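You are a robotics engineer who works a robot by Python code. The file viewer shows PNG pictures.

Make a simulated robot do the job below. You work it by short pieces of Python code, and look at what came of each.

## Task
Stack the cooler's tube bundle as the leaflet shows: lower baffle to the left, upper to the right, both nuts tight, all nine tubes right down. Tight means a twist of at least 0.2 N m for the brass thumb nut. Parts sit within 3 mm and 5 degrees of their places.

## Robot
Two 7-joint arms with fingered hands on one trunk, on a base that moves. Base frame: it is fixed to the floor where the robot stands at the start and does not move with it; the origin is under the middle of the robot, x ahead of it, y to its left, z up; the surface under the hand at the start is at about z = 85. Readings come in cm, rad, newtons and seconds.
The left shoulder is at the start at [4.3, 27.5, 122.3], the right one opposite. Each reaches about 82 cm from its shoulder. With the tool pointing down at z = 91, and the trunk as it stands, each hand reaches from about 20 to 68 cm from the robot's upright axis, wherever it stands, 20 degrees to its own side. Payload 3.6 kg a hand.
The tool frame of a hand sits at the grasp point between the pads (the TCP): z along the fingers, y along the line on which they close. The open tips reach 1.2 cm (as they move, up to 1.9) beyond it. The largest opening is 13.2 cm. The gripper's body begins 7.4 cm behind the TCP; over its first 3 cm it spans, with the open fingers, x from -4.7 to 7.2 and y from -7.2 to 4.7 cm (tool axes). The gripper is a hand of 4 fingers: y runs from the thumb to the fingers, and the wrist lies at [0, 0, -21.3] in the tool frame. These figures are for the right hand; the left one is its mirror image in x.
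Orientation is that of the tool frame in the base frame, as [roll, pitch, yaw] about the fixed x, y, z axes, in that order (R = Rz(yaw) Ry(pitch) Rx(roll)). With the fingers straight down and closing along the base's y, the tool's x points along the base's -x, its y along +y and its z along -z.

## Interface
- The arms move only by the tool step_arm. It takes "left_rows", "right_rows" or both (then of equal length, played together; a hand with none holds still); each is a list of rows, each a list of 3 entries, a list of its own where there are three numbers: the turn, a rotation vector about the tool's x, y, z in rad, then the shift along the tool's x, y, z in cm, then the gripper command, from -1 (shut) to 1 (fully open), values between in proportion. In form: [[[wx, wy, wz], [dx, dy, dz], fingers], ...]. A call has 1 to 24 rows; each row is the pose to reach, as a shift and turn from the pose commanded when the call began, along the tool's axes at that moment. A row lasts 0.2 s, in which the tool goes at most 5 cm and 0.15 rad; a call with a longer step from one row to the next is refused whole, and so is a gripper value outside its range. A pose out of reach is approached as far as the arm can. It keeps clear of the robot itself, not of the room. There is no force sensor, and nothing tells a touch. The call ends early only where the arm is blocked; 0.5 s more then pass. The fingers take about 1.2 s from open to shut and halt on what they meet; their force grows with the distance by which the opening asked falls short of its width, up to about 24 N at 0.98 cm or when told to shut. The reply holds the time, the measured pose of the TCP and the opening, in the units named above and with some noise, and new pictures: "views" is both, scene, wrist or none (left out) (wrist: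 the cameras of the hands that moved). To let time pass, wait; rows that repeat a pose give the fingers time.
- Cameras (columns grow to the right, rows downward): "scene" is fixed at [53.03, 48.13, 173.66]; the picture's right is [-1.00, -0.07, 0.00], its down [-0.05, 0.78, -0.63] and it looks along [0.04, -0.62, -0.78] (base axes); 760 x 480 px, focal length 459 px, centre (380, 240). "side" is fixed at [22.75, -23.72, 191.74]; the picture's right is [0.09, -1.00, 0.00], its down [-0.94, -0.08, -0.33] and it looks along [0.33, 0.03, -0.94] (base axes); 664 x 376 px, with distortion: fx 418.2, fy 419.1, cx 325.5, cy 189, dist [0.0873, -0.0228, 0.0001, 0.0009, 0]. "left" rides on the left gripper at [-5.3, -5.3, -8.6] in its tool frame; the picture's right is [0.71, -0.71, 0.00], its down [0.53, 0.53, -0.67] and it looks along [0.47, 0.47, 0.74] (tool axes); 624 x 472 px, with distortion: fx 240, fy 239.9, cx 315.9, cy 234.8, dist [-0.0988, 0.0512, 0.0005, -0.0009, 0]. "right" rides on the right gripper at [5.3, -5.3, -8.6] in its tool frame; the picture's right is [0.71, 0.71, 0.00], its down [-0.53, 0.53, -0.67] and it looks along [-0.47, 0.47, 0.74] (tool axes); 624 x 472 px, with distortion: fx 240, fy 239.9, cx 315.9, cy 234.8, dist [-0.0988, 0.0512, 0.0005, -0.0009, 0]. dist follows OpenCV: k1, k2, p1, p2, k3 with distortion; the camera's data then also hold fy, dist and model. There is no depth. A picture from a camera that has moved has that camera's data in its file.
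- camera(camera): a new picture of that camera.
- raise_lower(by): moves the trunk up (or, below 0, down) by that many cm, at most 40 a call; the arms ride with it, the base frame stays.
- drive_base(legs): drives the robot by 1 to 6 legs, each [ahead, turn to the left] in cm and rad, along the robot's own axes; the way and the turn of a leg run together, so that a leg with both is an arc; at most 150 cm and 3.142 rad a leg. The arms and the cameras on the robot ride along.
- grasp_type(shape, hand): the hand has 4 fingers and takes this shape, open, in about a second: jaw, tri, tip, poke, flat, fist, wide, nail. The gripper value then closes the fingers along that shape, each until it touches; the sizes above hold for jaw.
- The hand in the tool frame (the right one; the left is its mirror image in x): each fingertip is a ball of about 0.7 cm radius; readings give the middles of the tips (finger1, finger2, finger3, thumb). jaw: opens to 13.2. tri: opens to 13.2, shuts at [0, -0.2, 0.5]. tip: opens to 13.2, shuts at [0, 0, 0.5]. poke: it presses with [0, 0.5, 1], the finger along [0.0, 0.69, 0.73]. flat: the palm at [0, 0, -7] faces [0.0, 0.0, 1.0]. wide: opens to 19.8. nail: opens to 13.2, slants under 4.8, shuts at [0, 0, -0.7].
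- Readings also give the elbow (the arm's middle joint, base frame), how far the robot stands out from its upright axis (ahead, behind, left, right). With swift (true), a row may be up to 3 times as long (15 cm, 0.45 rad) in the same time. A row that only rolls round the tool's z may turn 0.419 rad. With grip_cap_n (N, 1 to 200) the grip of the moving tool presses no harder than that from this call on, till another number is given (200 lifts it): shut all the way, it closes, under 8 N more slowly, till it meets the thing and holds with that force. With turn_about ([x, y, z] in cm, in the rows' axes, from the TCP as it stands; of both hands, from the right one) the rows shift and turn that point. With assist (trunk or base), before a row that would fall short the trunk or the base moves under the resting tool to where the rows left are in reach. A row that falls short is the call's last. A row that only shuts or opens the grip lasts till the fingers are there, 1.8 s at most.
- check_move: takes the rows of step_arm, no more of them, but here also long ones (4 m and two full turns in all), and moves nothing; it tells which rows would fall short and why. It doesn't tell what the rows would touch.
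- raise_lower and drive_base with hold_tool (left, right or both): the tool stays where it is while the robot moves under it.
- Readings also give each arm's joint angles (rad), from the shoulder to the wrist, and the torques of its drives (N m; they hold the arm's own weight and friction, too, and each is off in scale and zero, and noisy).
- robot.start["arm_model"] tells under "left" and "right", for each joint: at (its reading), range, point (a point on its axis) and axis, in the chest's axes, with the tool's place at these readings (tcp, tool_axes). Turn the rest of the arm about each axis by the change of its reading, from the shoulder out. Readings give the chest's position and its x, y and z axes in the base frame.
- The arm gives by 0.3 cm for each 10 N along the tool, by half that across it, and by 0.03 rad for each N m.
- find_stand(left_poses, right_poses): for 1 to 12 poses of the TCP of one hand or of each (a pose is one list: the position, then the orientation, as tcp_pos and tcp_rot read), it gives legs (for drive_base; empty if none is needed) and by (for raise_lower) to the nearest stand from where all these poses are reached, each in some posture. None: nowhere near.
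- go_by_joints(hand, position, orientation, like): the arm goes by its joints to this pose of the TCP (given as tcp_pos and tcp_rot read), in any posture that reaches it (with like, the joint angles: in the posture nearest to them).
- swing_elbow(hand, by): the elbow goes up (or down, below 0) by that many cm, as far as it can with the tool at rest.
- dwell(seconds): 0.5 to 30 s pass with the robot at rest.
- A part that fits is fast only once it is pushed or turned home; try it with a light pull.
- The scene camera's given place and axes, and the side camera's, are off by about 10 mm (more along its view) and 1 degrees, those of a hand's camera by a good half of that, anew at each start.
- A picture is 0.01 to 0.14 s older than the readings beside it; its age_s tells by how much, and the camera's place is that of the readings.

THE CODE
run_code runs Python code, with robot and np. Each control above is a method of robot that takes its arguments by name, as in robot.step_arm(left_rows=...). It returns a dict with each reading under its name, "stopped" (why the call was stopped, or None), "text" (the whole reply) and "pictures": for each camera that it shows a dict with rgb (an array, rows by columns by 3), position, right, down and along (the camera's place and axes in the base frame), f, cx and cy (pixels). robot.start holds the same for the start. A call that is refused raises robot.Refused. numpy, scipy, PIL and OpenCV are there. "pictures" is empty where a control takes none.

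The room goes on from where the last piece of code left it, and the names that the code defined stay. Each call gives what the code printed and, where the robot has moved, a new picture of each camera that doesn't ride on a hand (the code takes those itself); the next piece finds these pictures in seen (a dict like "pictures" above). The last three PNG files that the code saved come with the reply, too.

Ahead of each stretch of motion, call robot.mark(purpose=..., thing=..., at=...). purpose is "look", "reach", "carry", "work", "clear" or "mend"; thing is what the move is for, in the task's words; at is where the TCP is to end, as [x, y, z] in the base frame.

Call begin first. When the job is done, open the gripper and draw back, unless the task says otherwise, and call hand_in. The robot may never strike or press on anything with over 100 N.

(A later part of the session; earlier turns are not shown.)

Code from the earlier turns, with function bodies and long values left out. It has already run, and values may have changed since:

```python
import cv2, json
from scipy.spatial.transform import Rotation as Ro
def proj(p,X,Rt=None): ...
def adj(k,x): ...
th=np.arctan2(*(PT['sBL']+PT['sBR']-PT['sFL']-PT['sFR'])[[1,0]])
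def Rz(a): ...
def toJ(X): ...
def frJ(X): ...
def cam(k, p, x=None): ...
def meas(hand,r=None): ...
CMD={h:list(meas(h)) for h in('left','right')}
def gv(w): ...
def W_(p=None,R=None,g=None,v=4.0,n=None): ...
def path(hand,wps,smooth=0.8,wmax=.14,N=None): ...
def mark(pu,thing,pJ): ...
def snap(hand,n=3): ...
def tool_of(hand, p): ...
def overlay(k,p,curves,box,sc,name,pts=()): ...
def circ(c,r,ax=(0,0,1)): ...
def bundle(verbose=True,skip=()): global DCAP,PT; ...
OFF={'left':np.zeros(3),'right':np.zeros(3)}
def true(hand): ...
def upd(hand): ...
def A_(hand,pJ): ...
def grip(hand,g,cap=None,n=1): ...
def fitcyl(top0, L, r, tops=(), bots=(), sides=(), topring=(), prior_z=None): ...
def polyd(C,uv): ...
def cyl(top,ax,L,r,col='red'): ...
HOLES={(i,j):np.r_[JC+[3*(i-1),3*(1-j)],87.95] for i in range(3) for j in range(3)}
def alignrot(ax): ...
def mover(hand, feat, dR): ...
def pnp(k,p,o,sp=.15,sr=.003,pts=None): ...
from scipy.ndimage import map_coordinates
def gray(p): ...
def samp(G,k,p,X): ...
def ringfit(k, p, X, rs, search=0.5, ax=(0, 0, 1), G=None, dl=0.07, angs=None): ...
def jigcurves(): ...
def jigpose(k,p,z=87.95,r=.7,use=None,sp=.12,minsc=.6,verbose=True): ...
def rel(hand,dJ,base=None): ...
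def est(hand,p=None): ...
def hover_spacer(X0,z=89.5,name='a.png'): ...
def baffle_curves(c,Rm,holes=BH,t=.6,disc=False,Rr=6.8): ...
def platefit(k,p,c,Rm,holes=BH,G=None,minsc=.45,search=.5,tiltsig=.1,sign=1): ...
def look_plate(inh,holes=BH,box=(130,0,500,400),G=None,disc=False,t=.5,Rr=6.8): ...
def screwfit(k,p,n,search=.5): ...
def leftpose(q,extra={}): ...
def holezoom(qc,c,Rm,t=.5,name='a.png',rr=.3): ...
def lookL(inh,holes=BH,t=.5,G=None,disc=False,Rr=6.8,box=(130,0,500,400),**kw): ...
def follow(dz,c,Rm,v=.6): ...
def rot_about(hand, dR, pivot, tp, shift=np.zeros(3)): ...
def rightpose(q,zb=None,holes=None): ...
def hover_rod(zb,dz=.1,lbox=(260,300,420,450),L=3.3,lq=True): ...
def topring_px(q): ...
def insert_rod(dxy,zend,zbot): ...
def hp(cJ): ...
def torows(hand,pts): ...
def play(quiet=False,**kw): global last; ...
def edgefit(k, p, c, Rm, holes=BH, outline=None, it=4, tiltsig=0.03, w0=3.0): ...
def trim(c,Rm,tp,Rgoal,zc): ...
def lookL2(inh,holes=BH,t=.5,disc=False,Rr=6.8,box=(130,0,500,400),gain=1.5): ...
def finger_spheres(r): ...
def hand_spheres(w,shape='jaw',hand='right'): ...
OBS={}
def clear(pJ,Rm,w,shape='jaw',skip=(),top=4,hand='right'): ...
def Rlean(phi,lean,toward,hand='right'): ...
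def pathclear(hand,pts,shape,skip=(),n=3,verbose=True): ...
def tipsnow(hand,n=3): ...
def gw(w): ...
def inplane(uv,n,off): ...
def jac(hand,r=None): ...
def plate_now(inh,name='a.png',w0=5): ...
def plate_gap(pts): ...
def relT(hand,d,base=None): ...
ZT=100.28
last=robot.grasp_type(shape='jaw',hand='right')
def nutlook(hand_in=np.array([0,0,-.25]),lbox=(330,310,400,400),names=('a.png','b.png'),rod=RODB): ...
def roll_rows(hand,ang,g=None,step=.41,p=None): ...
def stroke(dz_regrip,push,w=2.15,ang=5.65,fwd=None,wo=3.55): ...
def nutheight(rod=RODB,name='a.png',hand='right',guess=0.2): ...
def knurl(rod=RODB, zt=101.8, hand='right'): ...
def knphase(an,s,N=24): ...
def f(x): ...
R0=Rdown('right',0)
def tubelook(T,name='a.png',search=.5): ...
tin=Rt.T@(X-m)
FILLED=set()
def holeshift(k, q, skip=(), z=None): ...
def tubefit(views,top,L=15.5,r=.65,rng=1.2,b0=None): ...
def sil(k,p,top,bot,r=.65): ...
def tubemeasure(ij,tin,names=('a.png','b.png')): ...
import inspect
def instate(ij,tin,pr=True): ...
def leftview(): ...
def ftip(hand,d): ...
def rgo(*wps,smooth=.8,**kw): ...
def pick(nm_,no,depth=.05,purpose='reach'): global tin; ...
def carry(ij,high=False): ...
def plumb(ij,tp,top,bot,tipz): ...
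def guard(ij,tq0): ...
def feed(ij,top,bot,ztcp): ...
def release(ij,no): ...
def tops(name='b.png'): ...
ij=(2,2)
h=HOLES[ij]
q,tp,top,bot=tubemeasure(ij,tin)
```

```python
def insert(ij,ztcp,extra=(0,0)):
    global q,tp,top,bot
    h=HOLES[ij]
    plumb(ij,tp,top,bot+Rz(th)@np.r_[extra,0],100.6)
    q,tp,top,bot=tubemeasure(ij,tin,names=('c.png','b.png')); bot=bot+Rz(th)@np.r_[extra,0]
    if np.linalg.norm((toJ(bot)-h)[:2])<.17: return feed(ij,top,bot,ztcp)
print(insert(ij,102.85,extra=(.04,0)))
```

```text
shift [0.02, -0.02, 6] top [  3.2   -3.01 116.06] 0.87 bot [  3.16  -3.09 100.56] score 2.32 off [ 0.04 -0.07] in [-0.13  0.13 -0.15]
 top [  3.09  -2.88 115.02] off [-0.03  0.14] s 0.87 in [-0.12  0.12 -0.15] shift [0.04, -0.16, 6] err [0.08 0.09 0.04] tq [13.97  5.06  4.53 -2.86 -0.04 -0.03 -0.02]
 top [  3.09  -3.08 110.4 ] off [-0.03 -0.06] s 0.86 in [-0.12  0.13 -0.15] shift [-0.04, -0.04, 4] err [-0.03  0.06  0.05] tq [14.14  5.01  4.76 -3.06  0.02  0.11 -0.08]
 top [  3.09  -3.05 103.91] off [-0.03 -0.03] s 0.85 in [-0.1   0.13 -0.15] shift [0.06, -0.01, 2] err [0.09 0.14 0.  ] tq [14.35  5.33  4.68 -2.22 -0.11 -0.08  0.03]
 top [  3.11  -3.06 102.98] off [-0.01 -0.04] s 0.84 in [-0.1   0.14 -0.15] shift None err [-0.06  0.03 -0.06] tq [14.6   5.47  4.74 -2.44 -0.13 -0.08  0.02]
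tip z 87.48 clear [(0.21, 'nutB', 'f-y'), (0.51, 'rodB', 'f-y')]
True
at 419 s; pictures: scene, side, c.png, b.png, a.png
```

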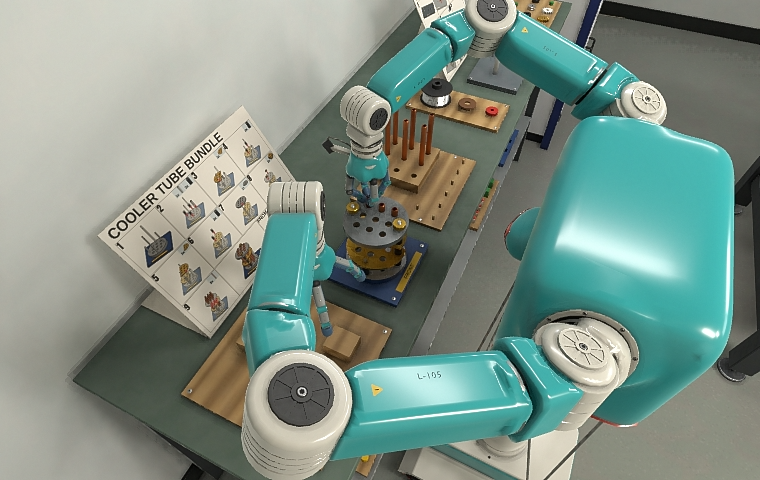

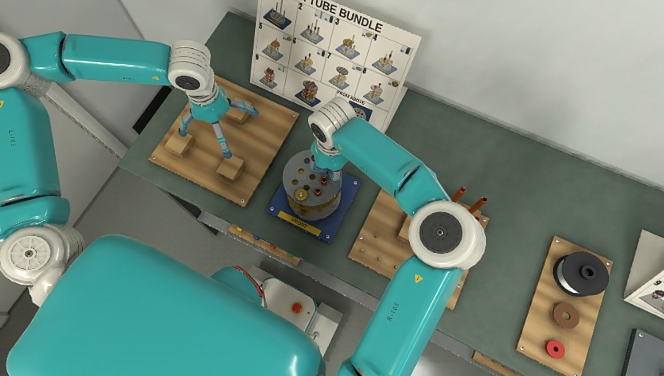

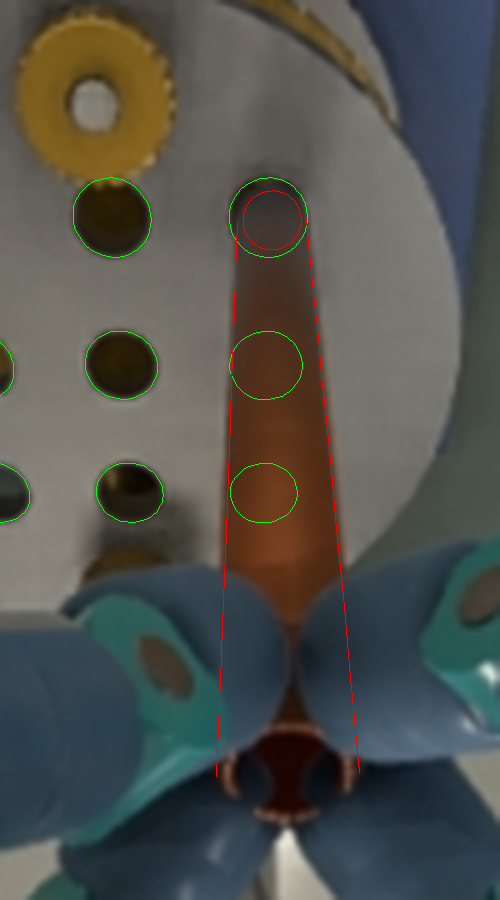

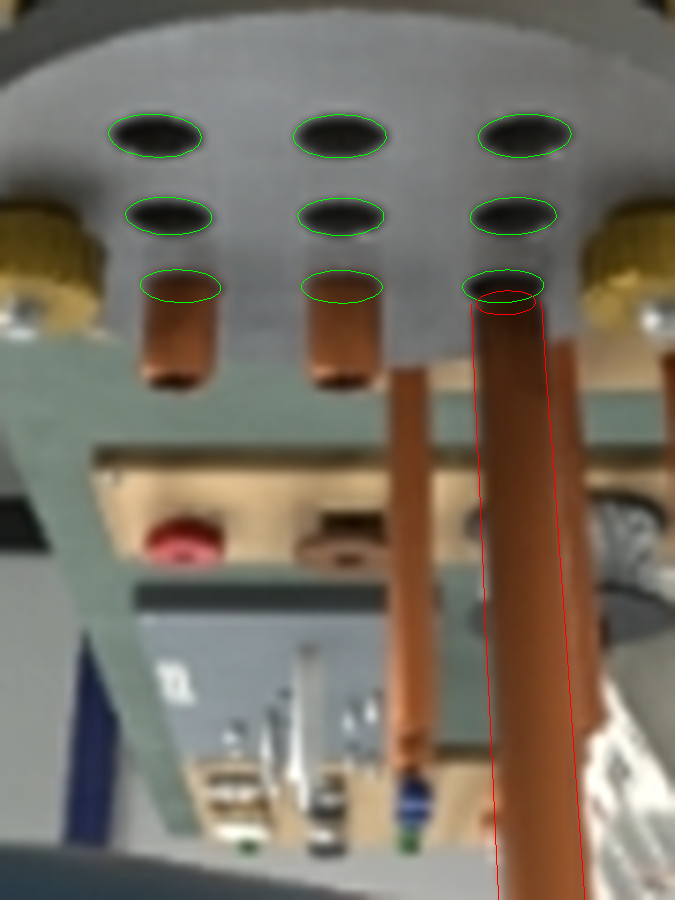

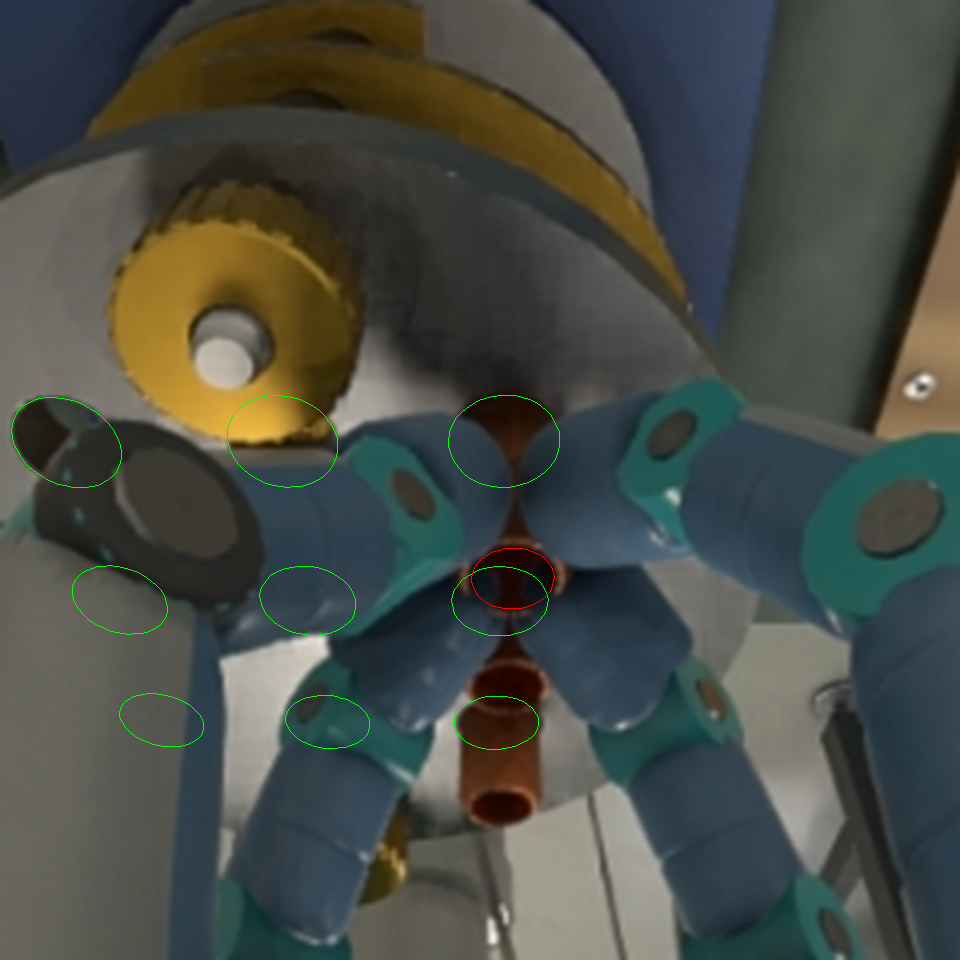

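```python
release(ij,3)
pick('t01',4,depth=.08)
tops()
print(tin)
```

```text
right t 422.6 J [  2.37 -32.07 103.77] phi 0.1 err [ 0.11 -0.08  0.09] [ 0.02 -0.02  0.07] w 2.64 q [1.789, 1.312, -1.766, 1.813, -1.258, 1.311, -0.03] elb [-20. -49. 132.]
tube [  2.24 -32.04 101.75] 0.96 hand [  2.26 -32.02 103.65] tool [0.   0.04 1.9 ] [[1.99, 0.07, 0.55], [-0.06, 1.92, 0.44], [-1.95, -0.09, 0.57], [0.05, -1.93, 0.46]]
right t 425.1 J [  2.22 -32.04 101.76] phi 0.1 err [-0.03 -0.01  0.06] [ 0.02 -0.02  0.07] w 1.82 q [1.765, 1.299, -1.798, 1.822, -1.283, 1.258, -0.021] elb [-20. -49. 131.]
tube [  2.09 -32.08 101.75] 0.83 hand [  2.14 -32.06 101.66] tool [-0.01  0.05 -0.09] [[1.07, 0.03, 0.3], [0.09, 0.95, 0.19], [-1.03, -0.01, 0.17], [-0.01, -1.09, 0.26]]
[-0.01  0.05 -0.09]
at 425 s; pictures: scene, side, c.png, b.png
```

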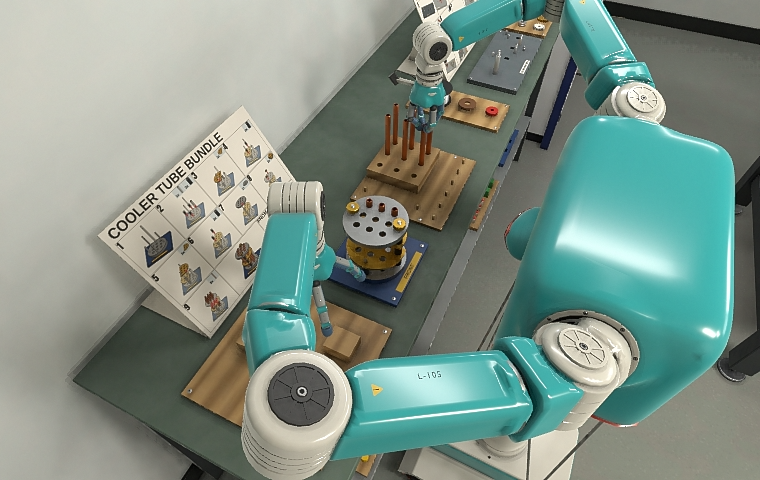

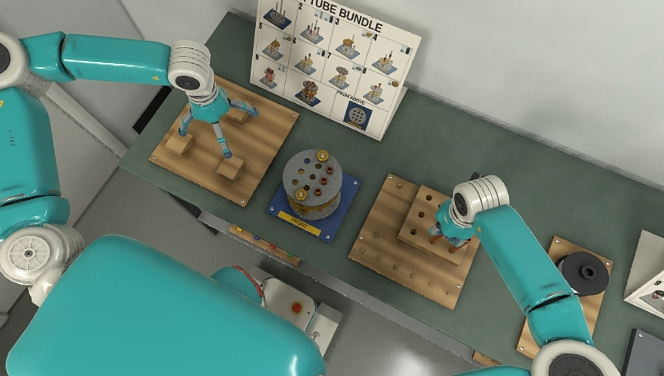

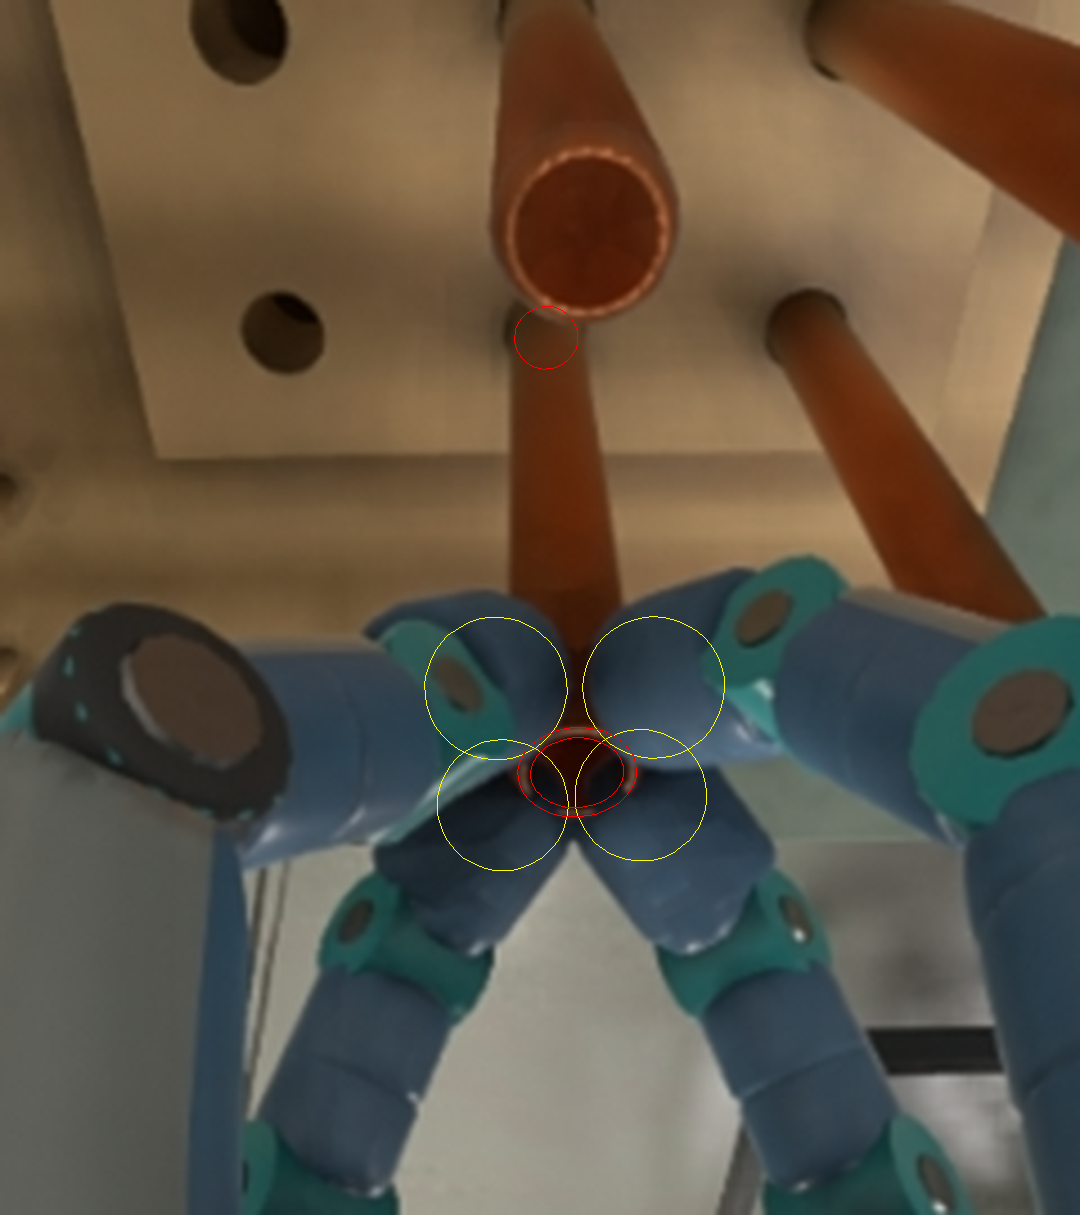

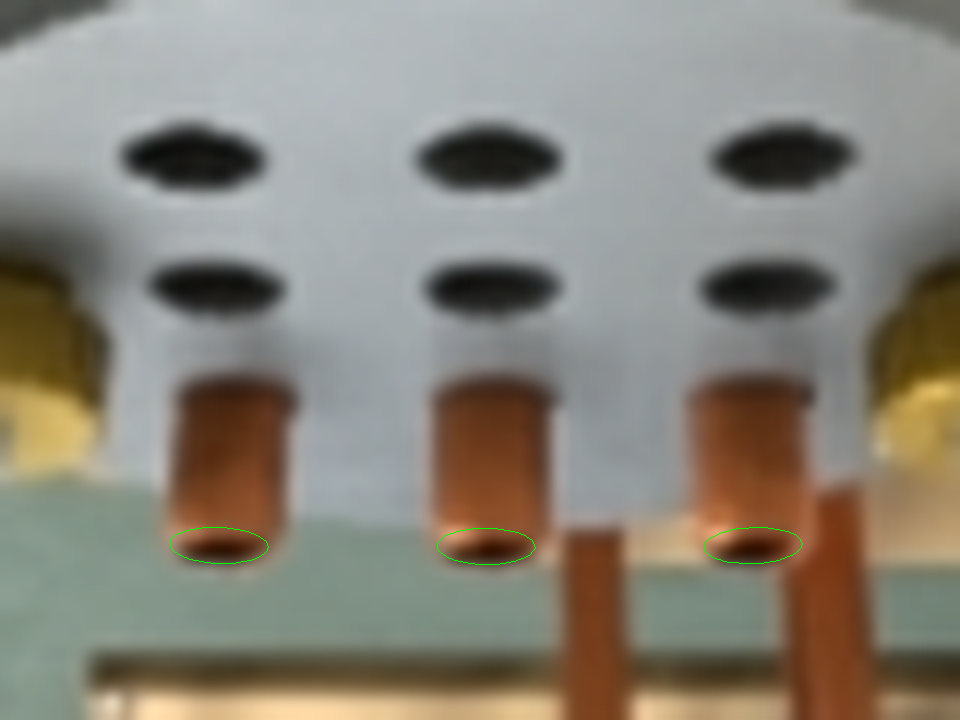

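```python
def carry(ij,high=True,hov=101.0):
    h=HOLES[ij]; here=toJ(CMD['right'][0]+OFF['right']); zt=lambda tip: tip+15.5+tin[2]
    off=(R0@tin)@Rz(th); hx,hy=h[0]-off[0],h[1]-off[1]
    zc=zt(103.2 if high else 102.0); um=hx+(here[0]-hx)*(-11-hy)/(here[1]-hy)
    wps=[W_(A_('right',[here[0],here[1],zt(91.2)]),v=2.2),W_(A_('right',[um,-11,zc]),v=4.2),W_(A_('right',[hx,hy,zc]),v=3),W_(A_('right',[hx,hy,zt(hov)]),v=1.0)]
    pts=path('right',wps,1.0); worst=(9,''); P_=np.array([p[0] for p in pts]); P_=np.concatenate([np.linspace(a,b,5) for a,b in zip(P_[:-1],P_[1:])])
    for p in P_:
        tipJ=toJ(p+OFF['right'])+off-[0,0,15.5]
        for n,o in OBS.items():
            if o[0]=='cyl':
                dr_=np.hypot(tipJ[0]-o[1],tipJ[1]-o[2])-o[3]-.65; dz=tipJ[2]-o[5]; worst=min(worst,(round(max(dr_,dz),2),n))
    print('tube clearance',worst); assert worst[0]>.45
    rgo(*wps,smooth=1.0)
ij=(0,1); h=HOLES[ij]
mark('carry','tube 4 into the bundle',[h[0],h[1],103.1])
carry(ij,hov=102.4)
q,tp,top,bot=tubemeasure(ij,tin)
```

```text
tube clearance (np.float64(0.5), 'nutF')
right t 428.6 J [ -2.6    0.04 117.74] phi 0.1 err [ 0.15  0.03 -0.15] [-0.06 -0.11  0.07] w 1.81 q [2.175, 0.585, -1.569, 1.494, -0.927, 1.484, 0.487] elb [-14. -27. 140.]
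shift [0.03, -0.1, 5] top [ -2.82   0.1  117.84] 0.85 bot [ -2.93   0.06 102.34] score 2.40 off [-0.05  0.08] in [ 0.01  0.04 -0.09]
at 429 s; pictures: scene, side, a.png, b.png
```

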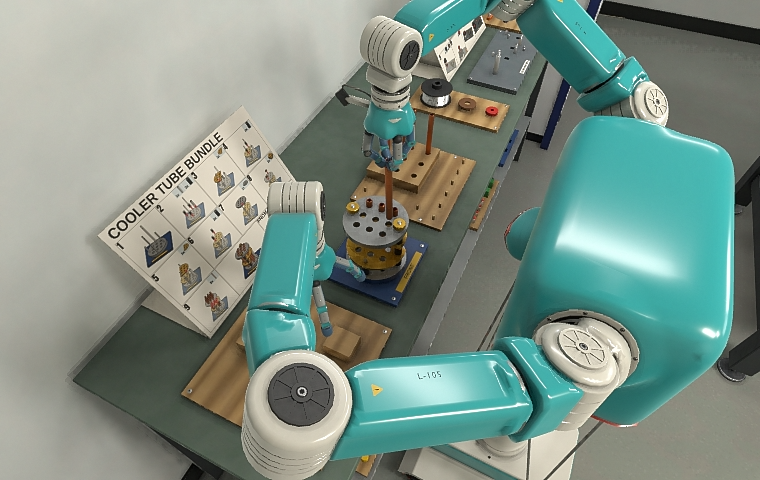

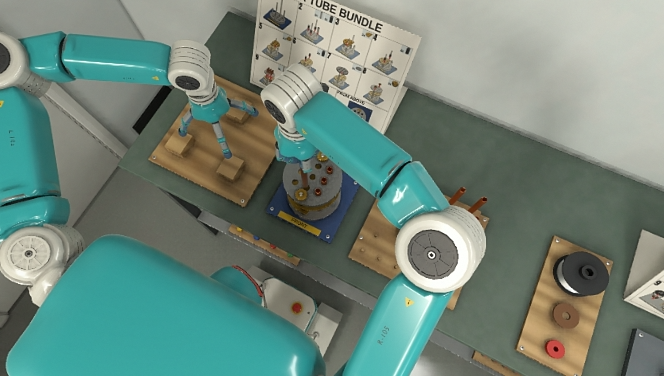

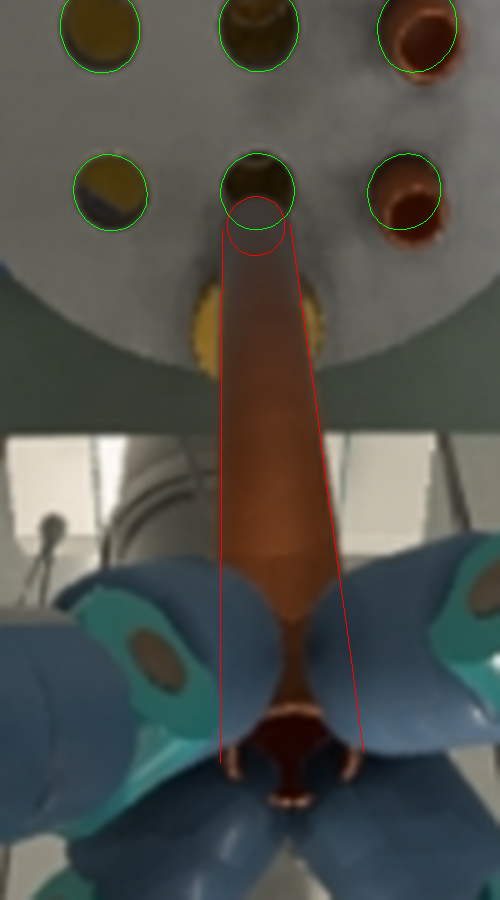

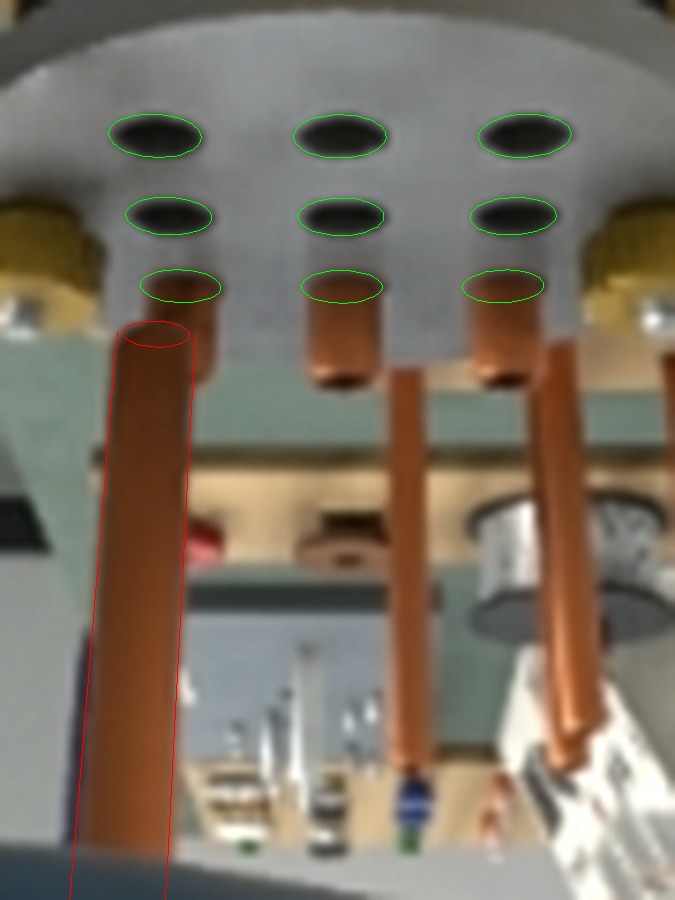

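```python
print(insert(ij,103.1))
```

```text
shift [0.03, -0.04, 5] top [ -2.93  -0.14 116.18] 0.85 bot [ -2.8   -0.02 100.68] score 2.28 off [ 0.08 -0.  ] in [-0.    0.06 -0.09]
 top [ -3.17  -0.04 115.41] off [-0.29 -0.02] s 0.88 in [-0.06  0.11 -0.09] shift [0.04, -0.05, 5] err [-0.08  0.11  0.7 ] tq [ 6.63  1.91  0.37 -0.07  0.17  0.07 -0.05]
CAUGHT? dz 0.70 slip 0.07 dq 6.14
False
at 431 s; pictures: scene, side, c.png, b.png
```

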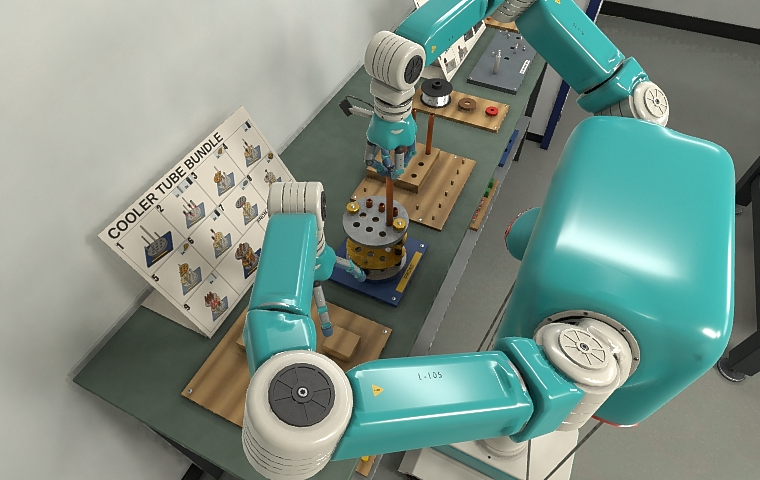

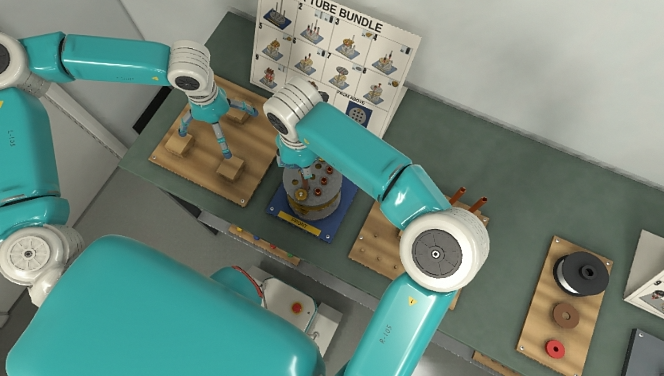

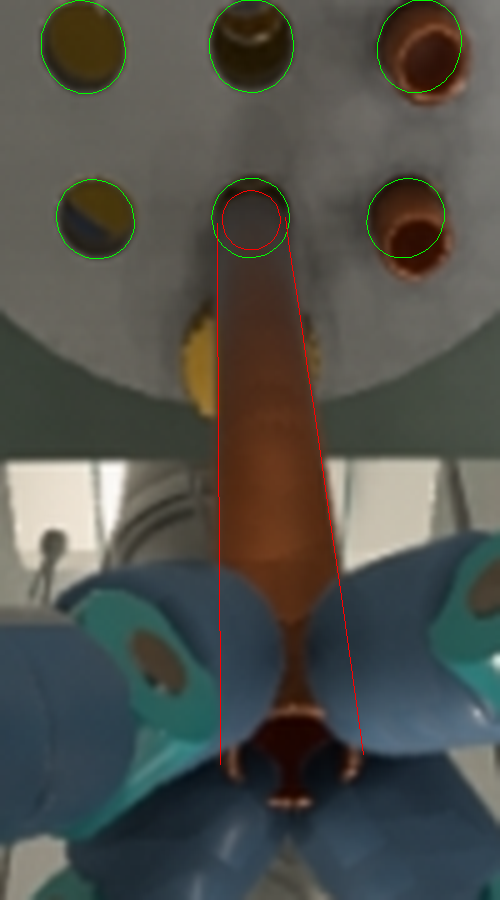

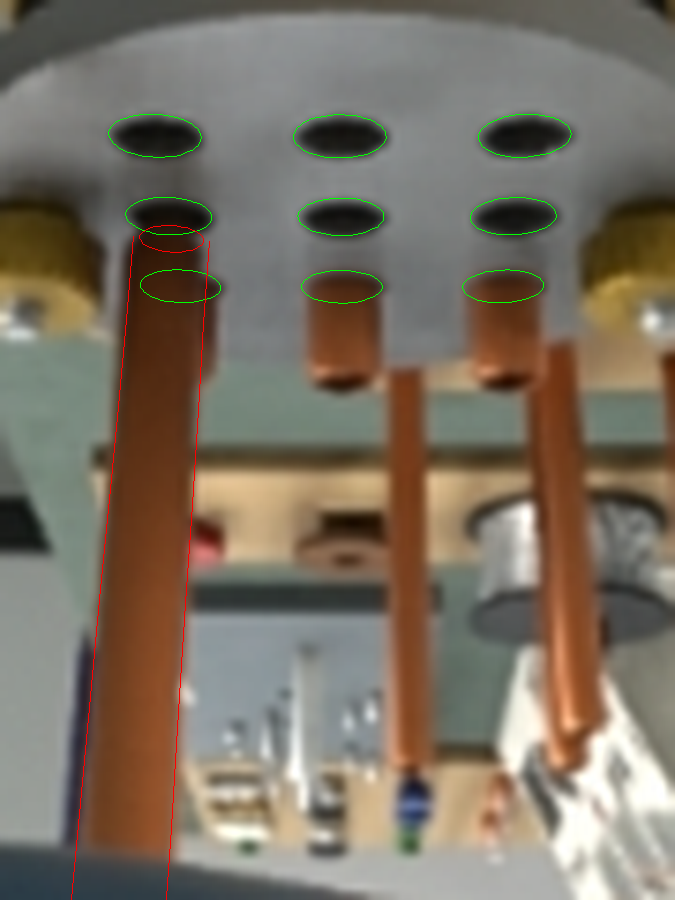

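```python
q,m,Rt=est('right',snap('right',4)); q,dr=holeshift('right',q,skip=[ij]); tp,Rt=tool_of('right',q)
Lq=leftview(); L2=dict(Lq); L2['rgb']=np.clip((Lq['rgb']/255.)**.7*255,0,255).astype(np.uint8)
cv_=[(circ(frJ([h_[0],h_[1],ZT]),.75),'lime') for h_ in HOLES.values()]
overlay('left',L2,cv_,(275,320,325,400),12,'b.png')
overlay('right',q,cv_,(295,95,345,175),12,'a.png')
print(toJ(tp),last['right_fingertips'],np.degrees(Ro.from_matrix(meas('right')[1]@CMD['right'][1].T).as_rotvec()@Rz(th)))
```

```text
[ -3.04  -0.   115.31] [[1.06, 0.01, 0.2], [0.04, 0.89, 0.2], [-0.94, -0.03, 0.24], [-0.01, -1.09, 0.26]] [ 0.26 -0.42 -0.1 ]
at 431 s; pictures: b.png, a.png
```

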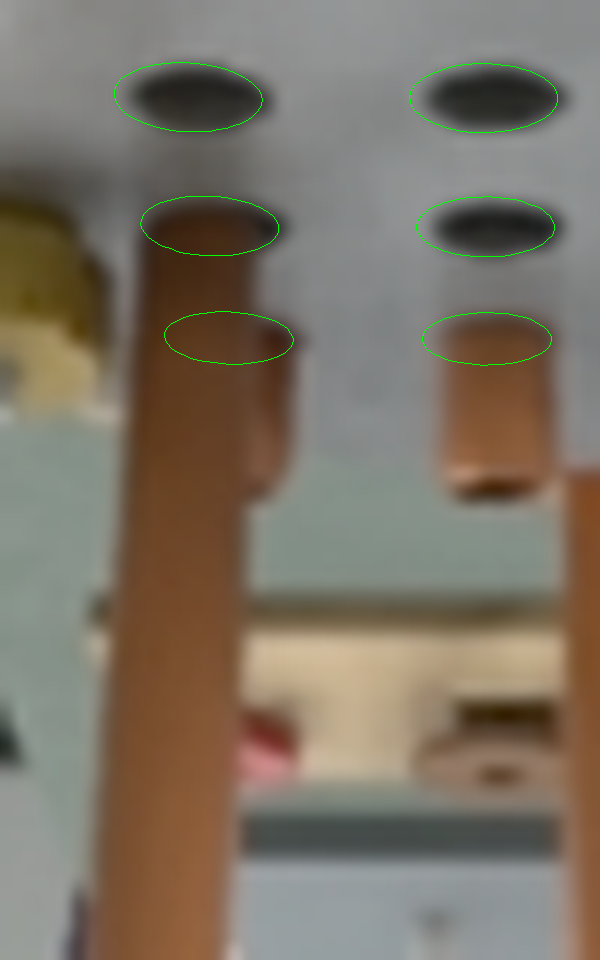

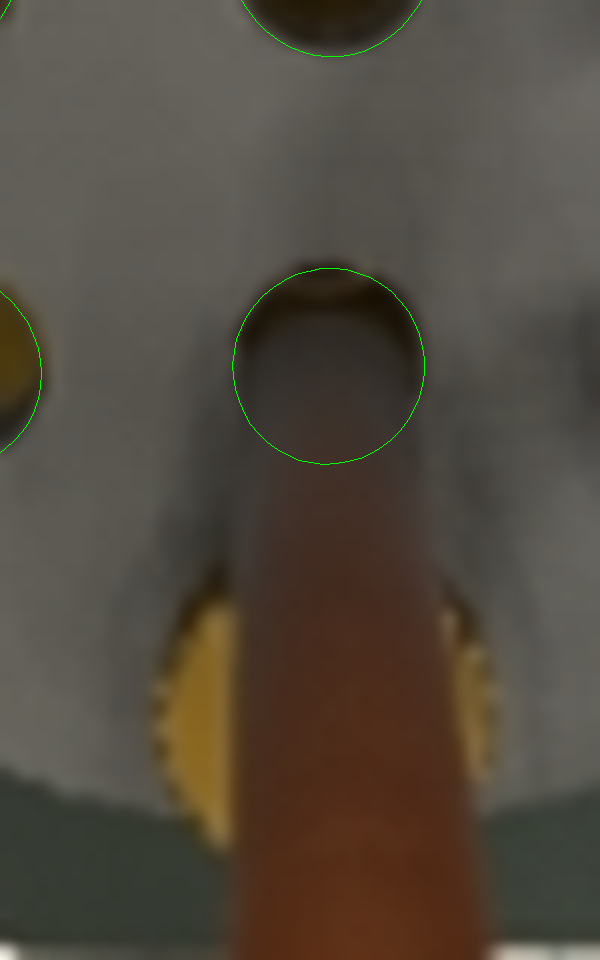

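```python
def leftfix(Lq,skip=()):
    # picture shift of the left camera from the free holes
    I=np.log(cv2.GaussianBlur(gray(Lq).astype(np.float32),(0,0),.5)+12); ks=[k for k in HOLES if k not in FILLED and k not in skip]
    if not ks: return Lq,None
    t=np.linspace(0,2*np.pi,40,endpoint=False); uvs=[]
    for k in ks:
        c=proj(Lq,frJ([HOLES[k][0],HOLES[k][1],ZT]),cam('left',Lq))[0]; r=proj(Lq,frJ(np.c_[HOLES[k][0]+.75*np.cos(t),HOLES[k][1]+.75*np.sin(t),t*0+ZT]),cam('left',Lq))
        n=(r-c)/((r-c).std(0)**2); n/=np.linalg.norm(n,axis=1)[:,None]; uvs.append((r+n*.8,r-n*.8))
    o=np.concatenate([u[0] for u in uvs]); i_=np.concatenate([u[1] for u in uvs]); best=(-9,None)
    for dx in np.arange(-2,2.01,.05):
        for dy in np.arange(-2,2.01,.1):
            s_=(map_coordinates(I,[o[:,1]+dy,o[:,0]+dx],order=1)-map_coordinates(I,[i_[:,1]+dy,i_[:,0]+dx],order=1)).mean()
            if s_>best[0]: best=(s_,(dx,dy))
    L=dict(Lq); L['rgb']=cv2.warpAffine(Lq['rgb'],np.float32([[1,0,-best[1][0]],[0,1,-best[1][1]]]),Lq['rgb'].shape[1::-1],flags=cv2.INTER_CUBIC)
    return L,np.round(best[1],2)
def leftedges(Lq,top,bot,r=.65):
    # sideways (u) offset of the tube's outline from the fit, at several heights; edges against copper are left out
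    F=cv2.GaussianBlur(Lq['rgb'].astype(np.float32),(0,0),.4); cop=np.log(F[...,0]+10)-np.log(F[...,2]+10)*.5-np.log(F[...,1]+10)*.5; Y=np.log(F.mean(2)+10)
    ax=(top-bot)/np.linalg.norm(top-bot); Rt_=cam('left',Lq); out=[]; xs=np.linspace(-.42,.42,43)
    for s in np.arange(.45,7.2,.15):
        C=bot+ax*s; n=np.cross(ax,C-Rt_[1]); n/=np.linalg.norm(n); n*=np.sign(n@Rz(th)[:,0])
        for sg in(1,-1):
            uv=proj(Lq,C+(sg*(r+xs))[:,None]*n,Rt_); P_=np.stack([map_coordinates(F[...,c],[uv[:,1],uv[:,0]],order=1) for c in range(3)],1); c_=map_coordinates(cop,[uv[:,1],uv[:,0]],order=1)
            a,b=P_[:5].mean(0),P_[-6:].mean(0)
            if c_[-10:].max()>.16 or np.linalg.norm(b-a)<55: continue
            f=(P_-a)@(b-a)/((b-a)@(b-a)); j=np.argmax(f>.5)
            if j==0: continue
            x=xs[j-1]+(xs[1]-xs[0])*(.5-f[j-1])/(f[j]-f[j-1]); out.append((s,sg,sg*x))
    return np.array(out)
def tubemeasure(ij,tin,names=('a.png','b.png')):
    q,m,Rt=est('right',snap('right',4)); q,dr=holeshift('right',q,skip=[(i,ij[1]) for i in range(ij[0]+1)]); tp,Rt=tool_of('right',q)
    Lq,dl_=leftfix(leftview(),skip=[(ij[0],j) for j in range(ij[1],3)])
    top,s_=ringfit('right',q,tp+Rt@tin,[(.47,1)],search=.3)
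    bot,sc=tubefit([('right',q,np.linspace(.6,11,30)),('left',Lq,np.linspace(.5,7,22))],top); b0=bot.copy()
    E=leftedges(Lq,top,bot); A=np.c_[np.ones(len(E)),E[:,0]/15.5,E[:,1]]; w=np.ones(len(E))
    for it in range(4):
        x=np.linalg.lstsq(np.r_[A*w[:,None],[[0,0,2.]]],np.r_[E[:,2]*w,0],rcond=None)[0]; res=E[:,2]-A@x; w=1/np.sqrt(1+(res/.03)**2)
    bot=bot+Rz(th)@np.array([x[0],0,0])
    h=HOLES[ij]; print('shift',dr,dl_,'top',toJ(top),round(s_,2),'bot',toJ(bot),'score %.2f'%sc,'off',(toJ(bot)-h)[:2].round(2),'in',(Rt.T@(top-tp)).round(2),'| edges',(E[:,1]>0).sum(),(E[:,1]<0).sum(),x.round(3),'rms %.3f'%res.std())
    if names:
        cv_=[(circ(frJ([h[0],h[1],ZT]),.75),'lime') for h in HOLES.values()]
        overlay('right',q,cv_+sil('right',q,top,bot),(270,80,370,260),5,names[0])
        L2=dict(Lq); L2['rgb']=np.clip((Lq['rgb']/255.)**.75*255,0,255).astype(np.uint8); overlay('left',L2,cv_+sil('left',Lq,top,bot),(270,310,360,430),7.5,names[1])
    return q,tp,top,bot
mark('mend','tube 4 into the bundle',[h[0],h[1],116.0])
rgo(W_(rel('right',[0,0,.8]),v=.6),W_(rel('right',[.16,0,1.1]),v=.4),smooth=.4)
q,tp,top,bot=tubemeasure(ij,tin)
```

```text
right t 432.3 J [ -2.72  -0.14 116.  ] phi -0.0 err [ 0.01 -0.03 -0.01] [-0.02  0.02 -0.05] w 1.89 q [2.15, 0.593, -1.58, 1.546, -0.958, 1.436, 0.511] elb [-13. -27. 140.]
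shift [0.03, -0.05, 5] [0.5 0.1] top [ -2.88  -0.11 116.01] 0.85 bot [ -2.92  -0.06 100.51] score 2.35 off [-0.04 -0.04] in [-0.01  0.07 -0.09] | edges 33 42 [-0.09  0.17  0.02] rms 0.106
at 432 s; pictures: scene, side, a.png, b.png
```

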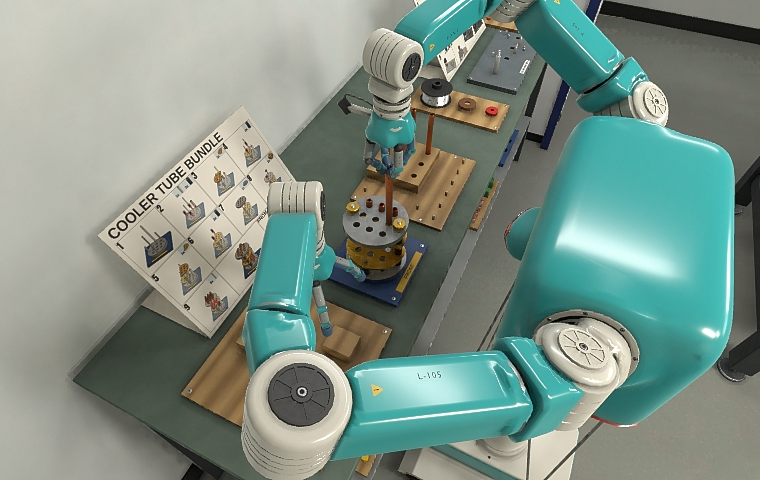

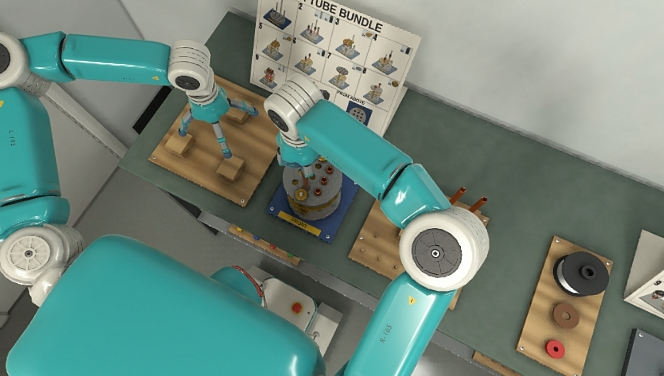

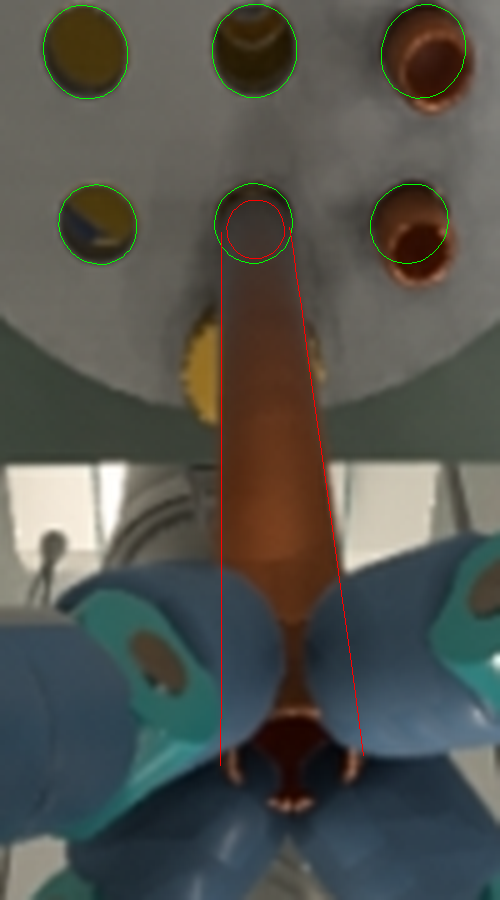

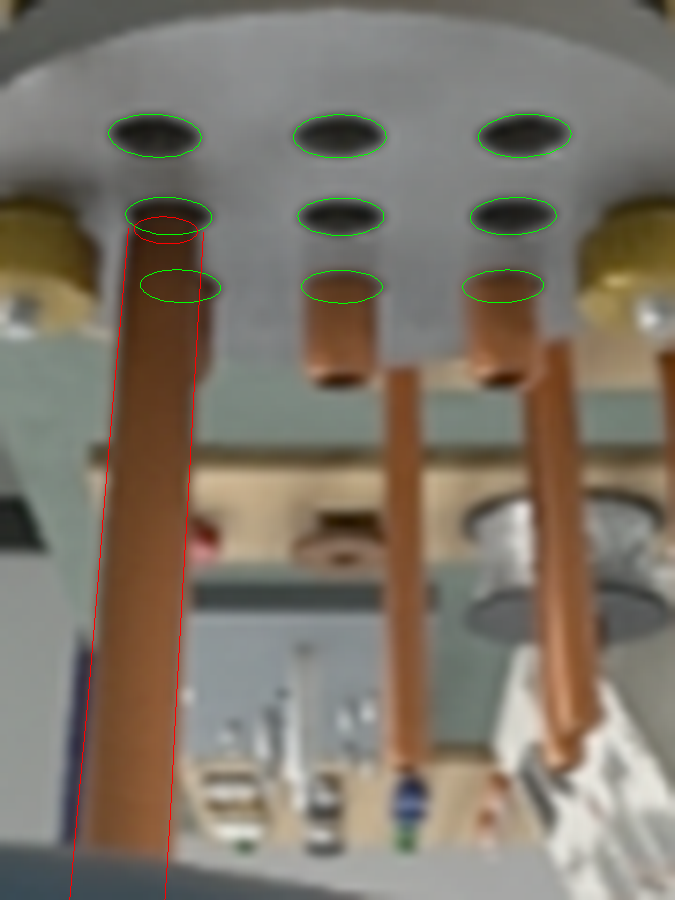

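```python
src=inspect.getsource(feed).replace('99.45','99.65')
exec(src)
mark('carry','tube 4 into the bundle',[h[0],h[1],103.1])
print(feed(ij,top,bot+Rz(th)@np.array([-.03,0,0]),103.1))
```

```text
top [ -2.77  -0.07 115.2 ] off [ 0.11 -0.05] s 0.86 in [-0.02  0.07 -0.09] shift [-0.03, -0.08, 5] err [-0.03  0.    0.06] tq [12.72  5.82  4.25 -3.12 -0.11 -0.08 -0.02]
 top [ -2.99   0.01 110.39] off [-0.11  0.03] s 0.84 in [-0.03  0.08 -0.09] shift [0.09, -0.05, 5] err [-0.02  0.11  0.  ] tq [13.41  5.22  4.72 -3.29  0.    0.08 -0.02]
 top [ -2.82  -0.1  106.4 ] off [ 0.06 -0.08] s 0.82 in [-0.03  0.08 -0.09] shift [-0.04, -0.03, 5] err [-0.11 -0.05 -0.01] tq [13.25  5.22  4.74 -3.09 -0.14 -0.02 -0.02]
 top [ -2.89   0.02 104.  ] off [-0.01  0.04] s 0.84 in [-0.01  0.06 -0.09] shift [0.09, -0.04, 5] err [ 0.05  0.03 -0.05] tq [13.2   5.86  4.62 -2.48 -0.09 -0.06 -0.05]
 top [ -2.95  -0.09 103.13] off [-0.07 -0.07] s 0.84 in [-0.02  0.06 -0.09] shift [0.11, -0.07, 4] err [-0.06 -0.23 -0.04] tq [13.46  5.39  4.64 -2.94 -0.2   0.05 -0.02]
tip z 87.63 clear [(0.03, 'nutF', 'f-x'), (0.58, 'rodF', 'f-x')]
True
at 440 s; pictures: scene, side, a.png
```

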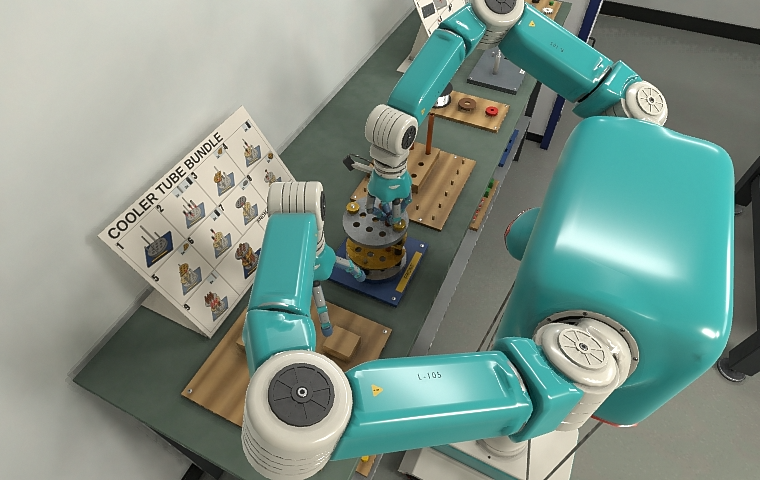

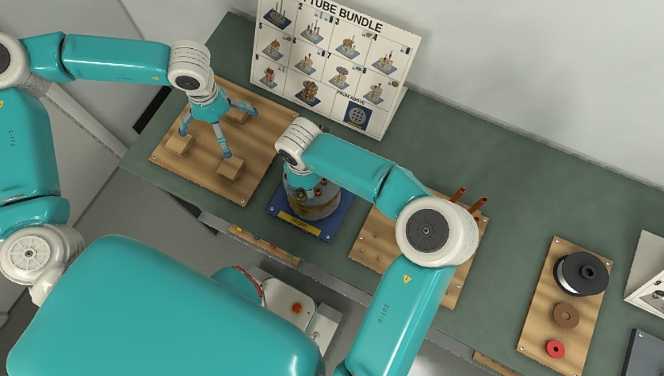

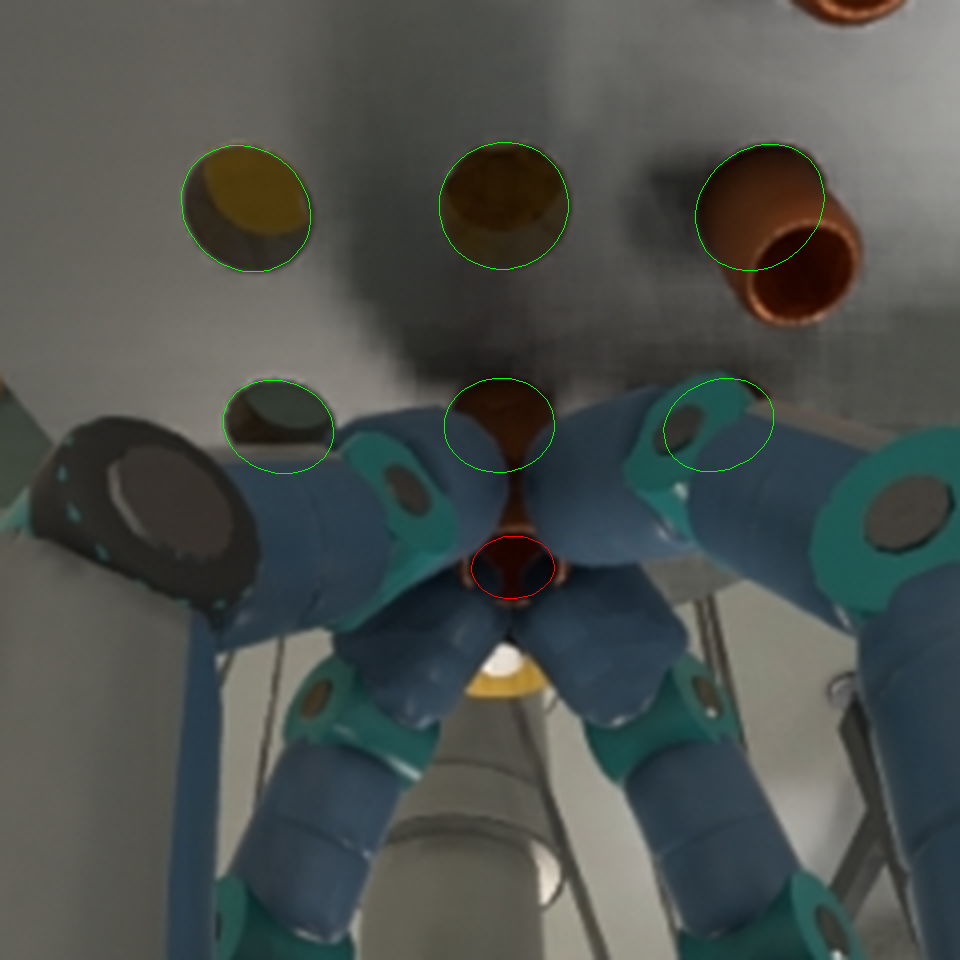

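```python
def release(ij,no,up=0.):
    h=HOLES[ij]; mark('clear','tube %d'%no,[h[0],h[1],104.6])
    rgo(W_(rel('right',[0,0,up]),g=gv(2.1),n=3),smooth=.3,quiet=True); FILLED.add(ij); OBS['p%d%d'%ij]=('cyl',h[0],h[1],.7,86,102.0)
def tops(name='b.png'):
    Lq,_=leftfix(leftview()); L2=dict(Lq); L2['rgb']=np.clip(Lq['rgb']*1.3,0,255).astype(np.uint8)
    overlay('left',L2,[(circ(frJ([HOLES[k][0],HOLES[k][1],101.95]),.55),'lime') for k in FILLED],(275,315,355,375),12,name)
release(ij,4,up=.12)
pick('t21',5,depth=.08)
tops()
print(tin)
```

```text
right t 443.7 J [ 12.32 -31.91 103.62] phi 0.0 err [ 0.06  0.07 -0.06] [-0.02  0.02  0.01] w 2.78 q [1.754, 1.031, -1.789, 1.286, -1.159, 1.354, -0.288] elb [-14. -43. 130.]
tube [ 12.21 -31.97 101.75] 0.94 hand [ 12.27 -31.97 103.55] tool [-0.05  0.04  1.8 ] [[1.91, -0.03, 0.52], [-0.01, 2.02, 0.52], [-1.98, -0.1, 0.48], [-0.01, -1.99, 0.55]]
right t 445.7 J [ 12.33 -31.99 101.6 ] phi 0.0 err [ 0.13 -0.01 -0.2 ] [-0.11 -0.06  0.01] w 2.25 q [1.724, 1.025, -1.794, 1.297, -1.175, 1.318, -0.278] elb [-14. -43. 129.]
tube [ 12.23 -31.95 101.75] 0.8 hand [ 12.21 -31.99 101.66] tool [-0.01 -0.05 -0.09] [[1.1, 0.0, 0.17], [0.07, 0.86, 0.16], [-0.89, 0.02, 0.19], [0.01, -1.23, 0.21]]
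[-0.01 -0.05 -0.09]
at 446 s; pictures: scene, side, c.png, b.png
```

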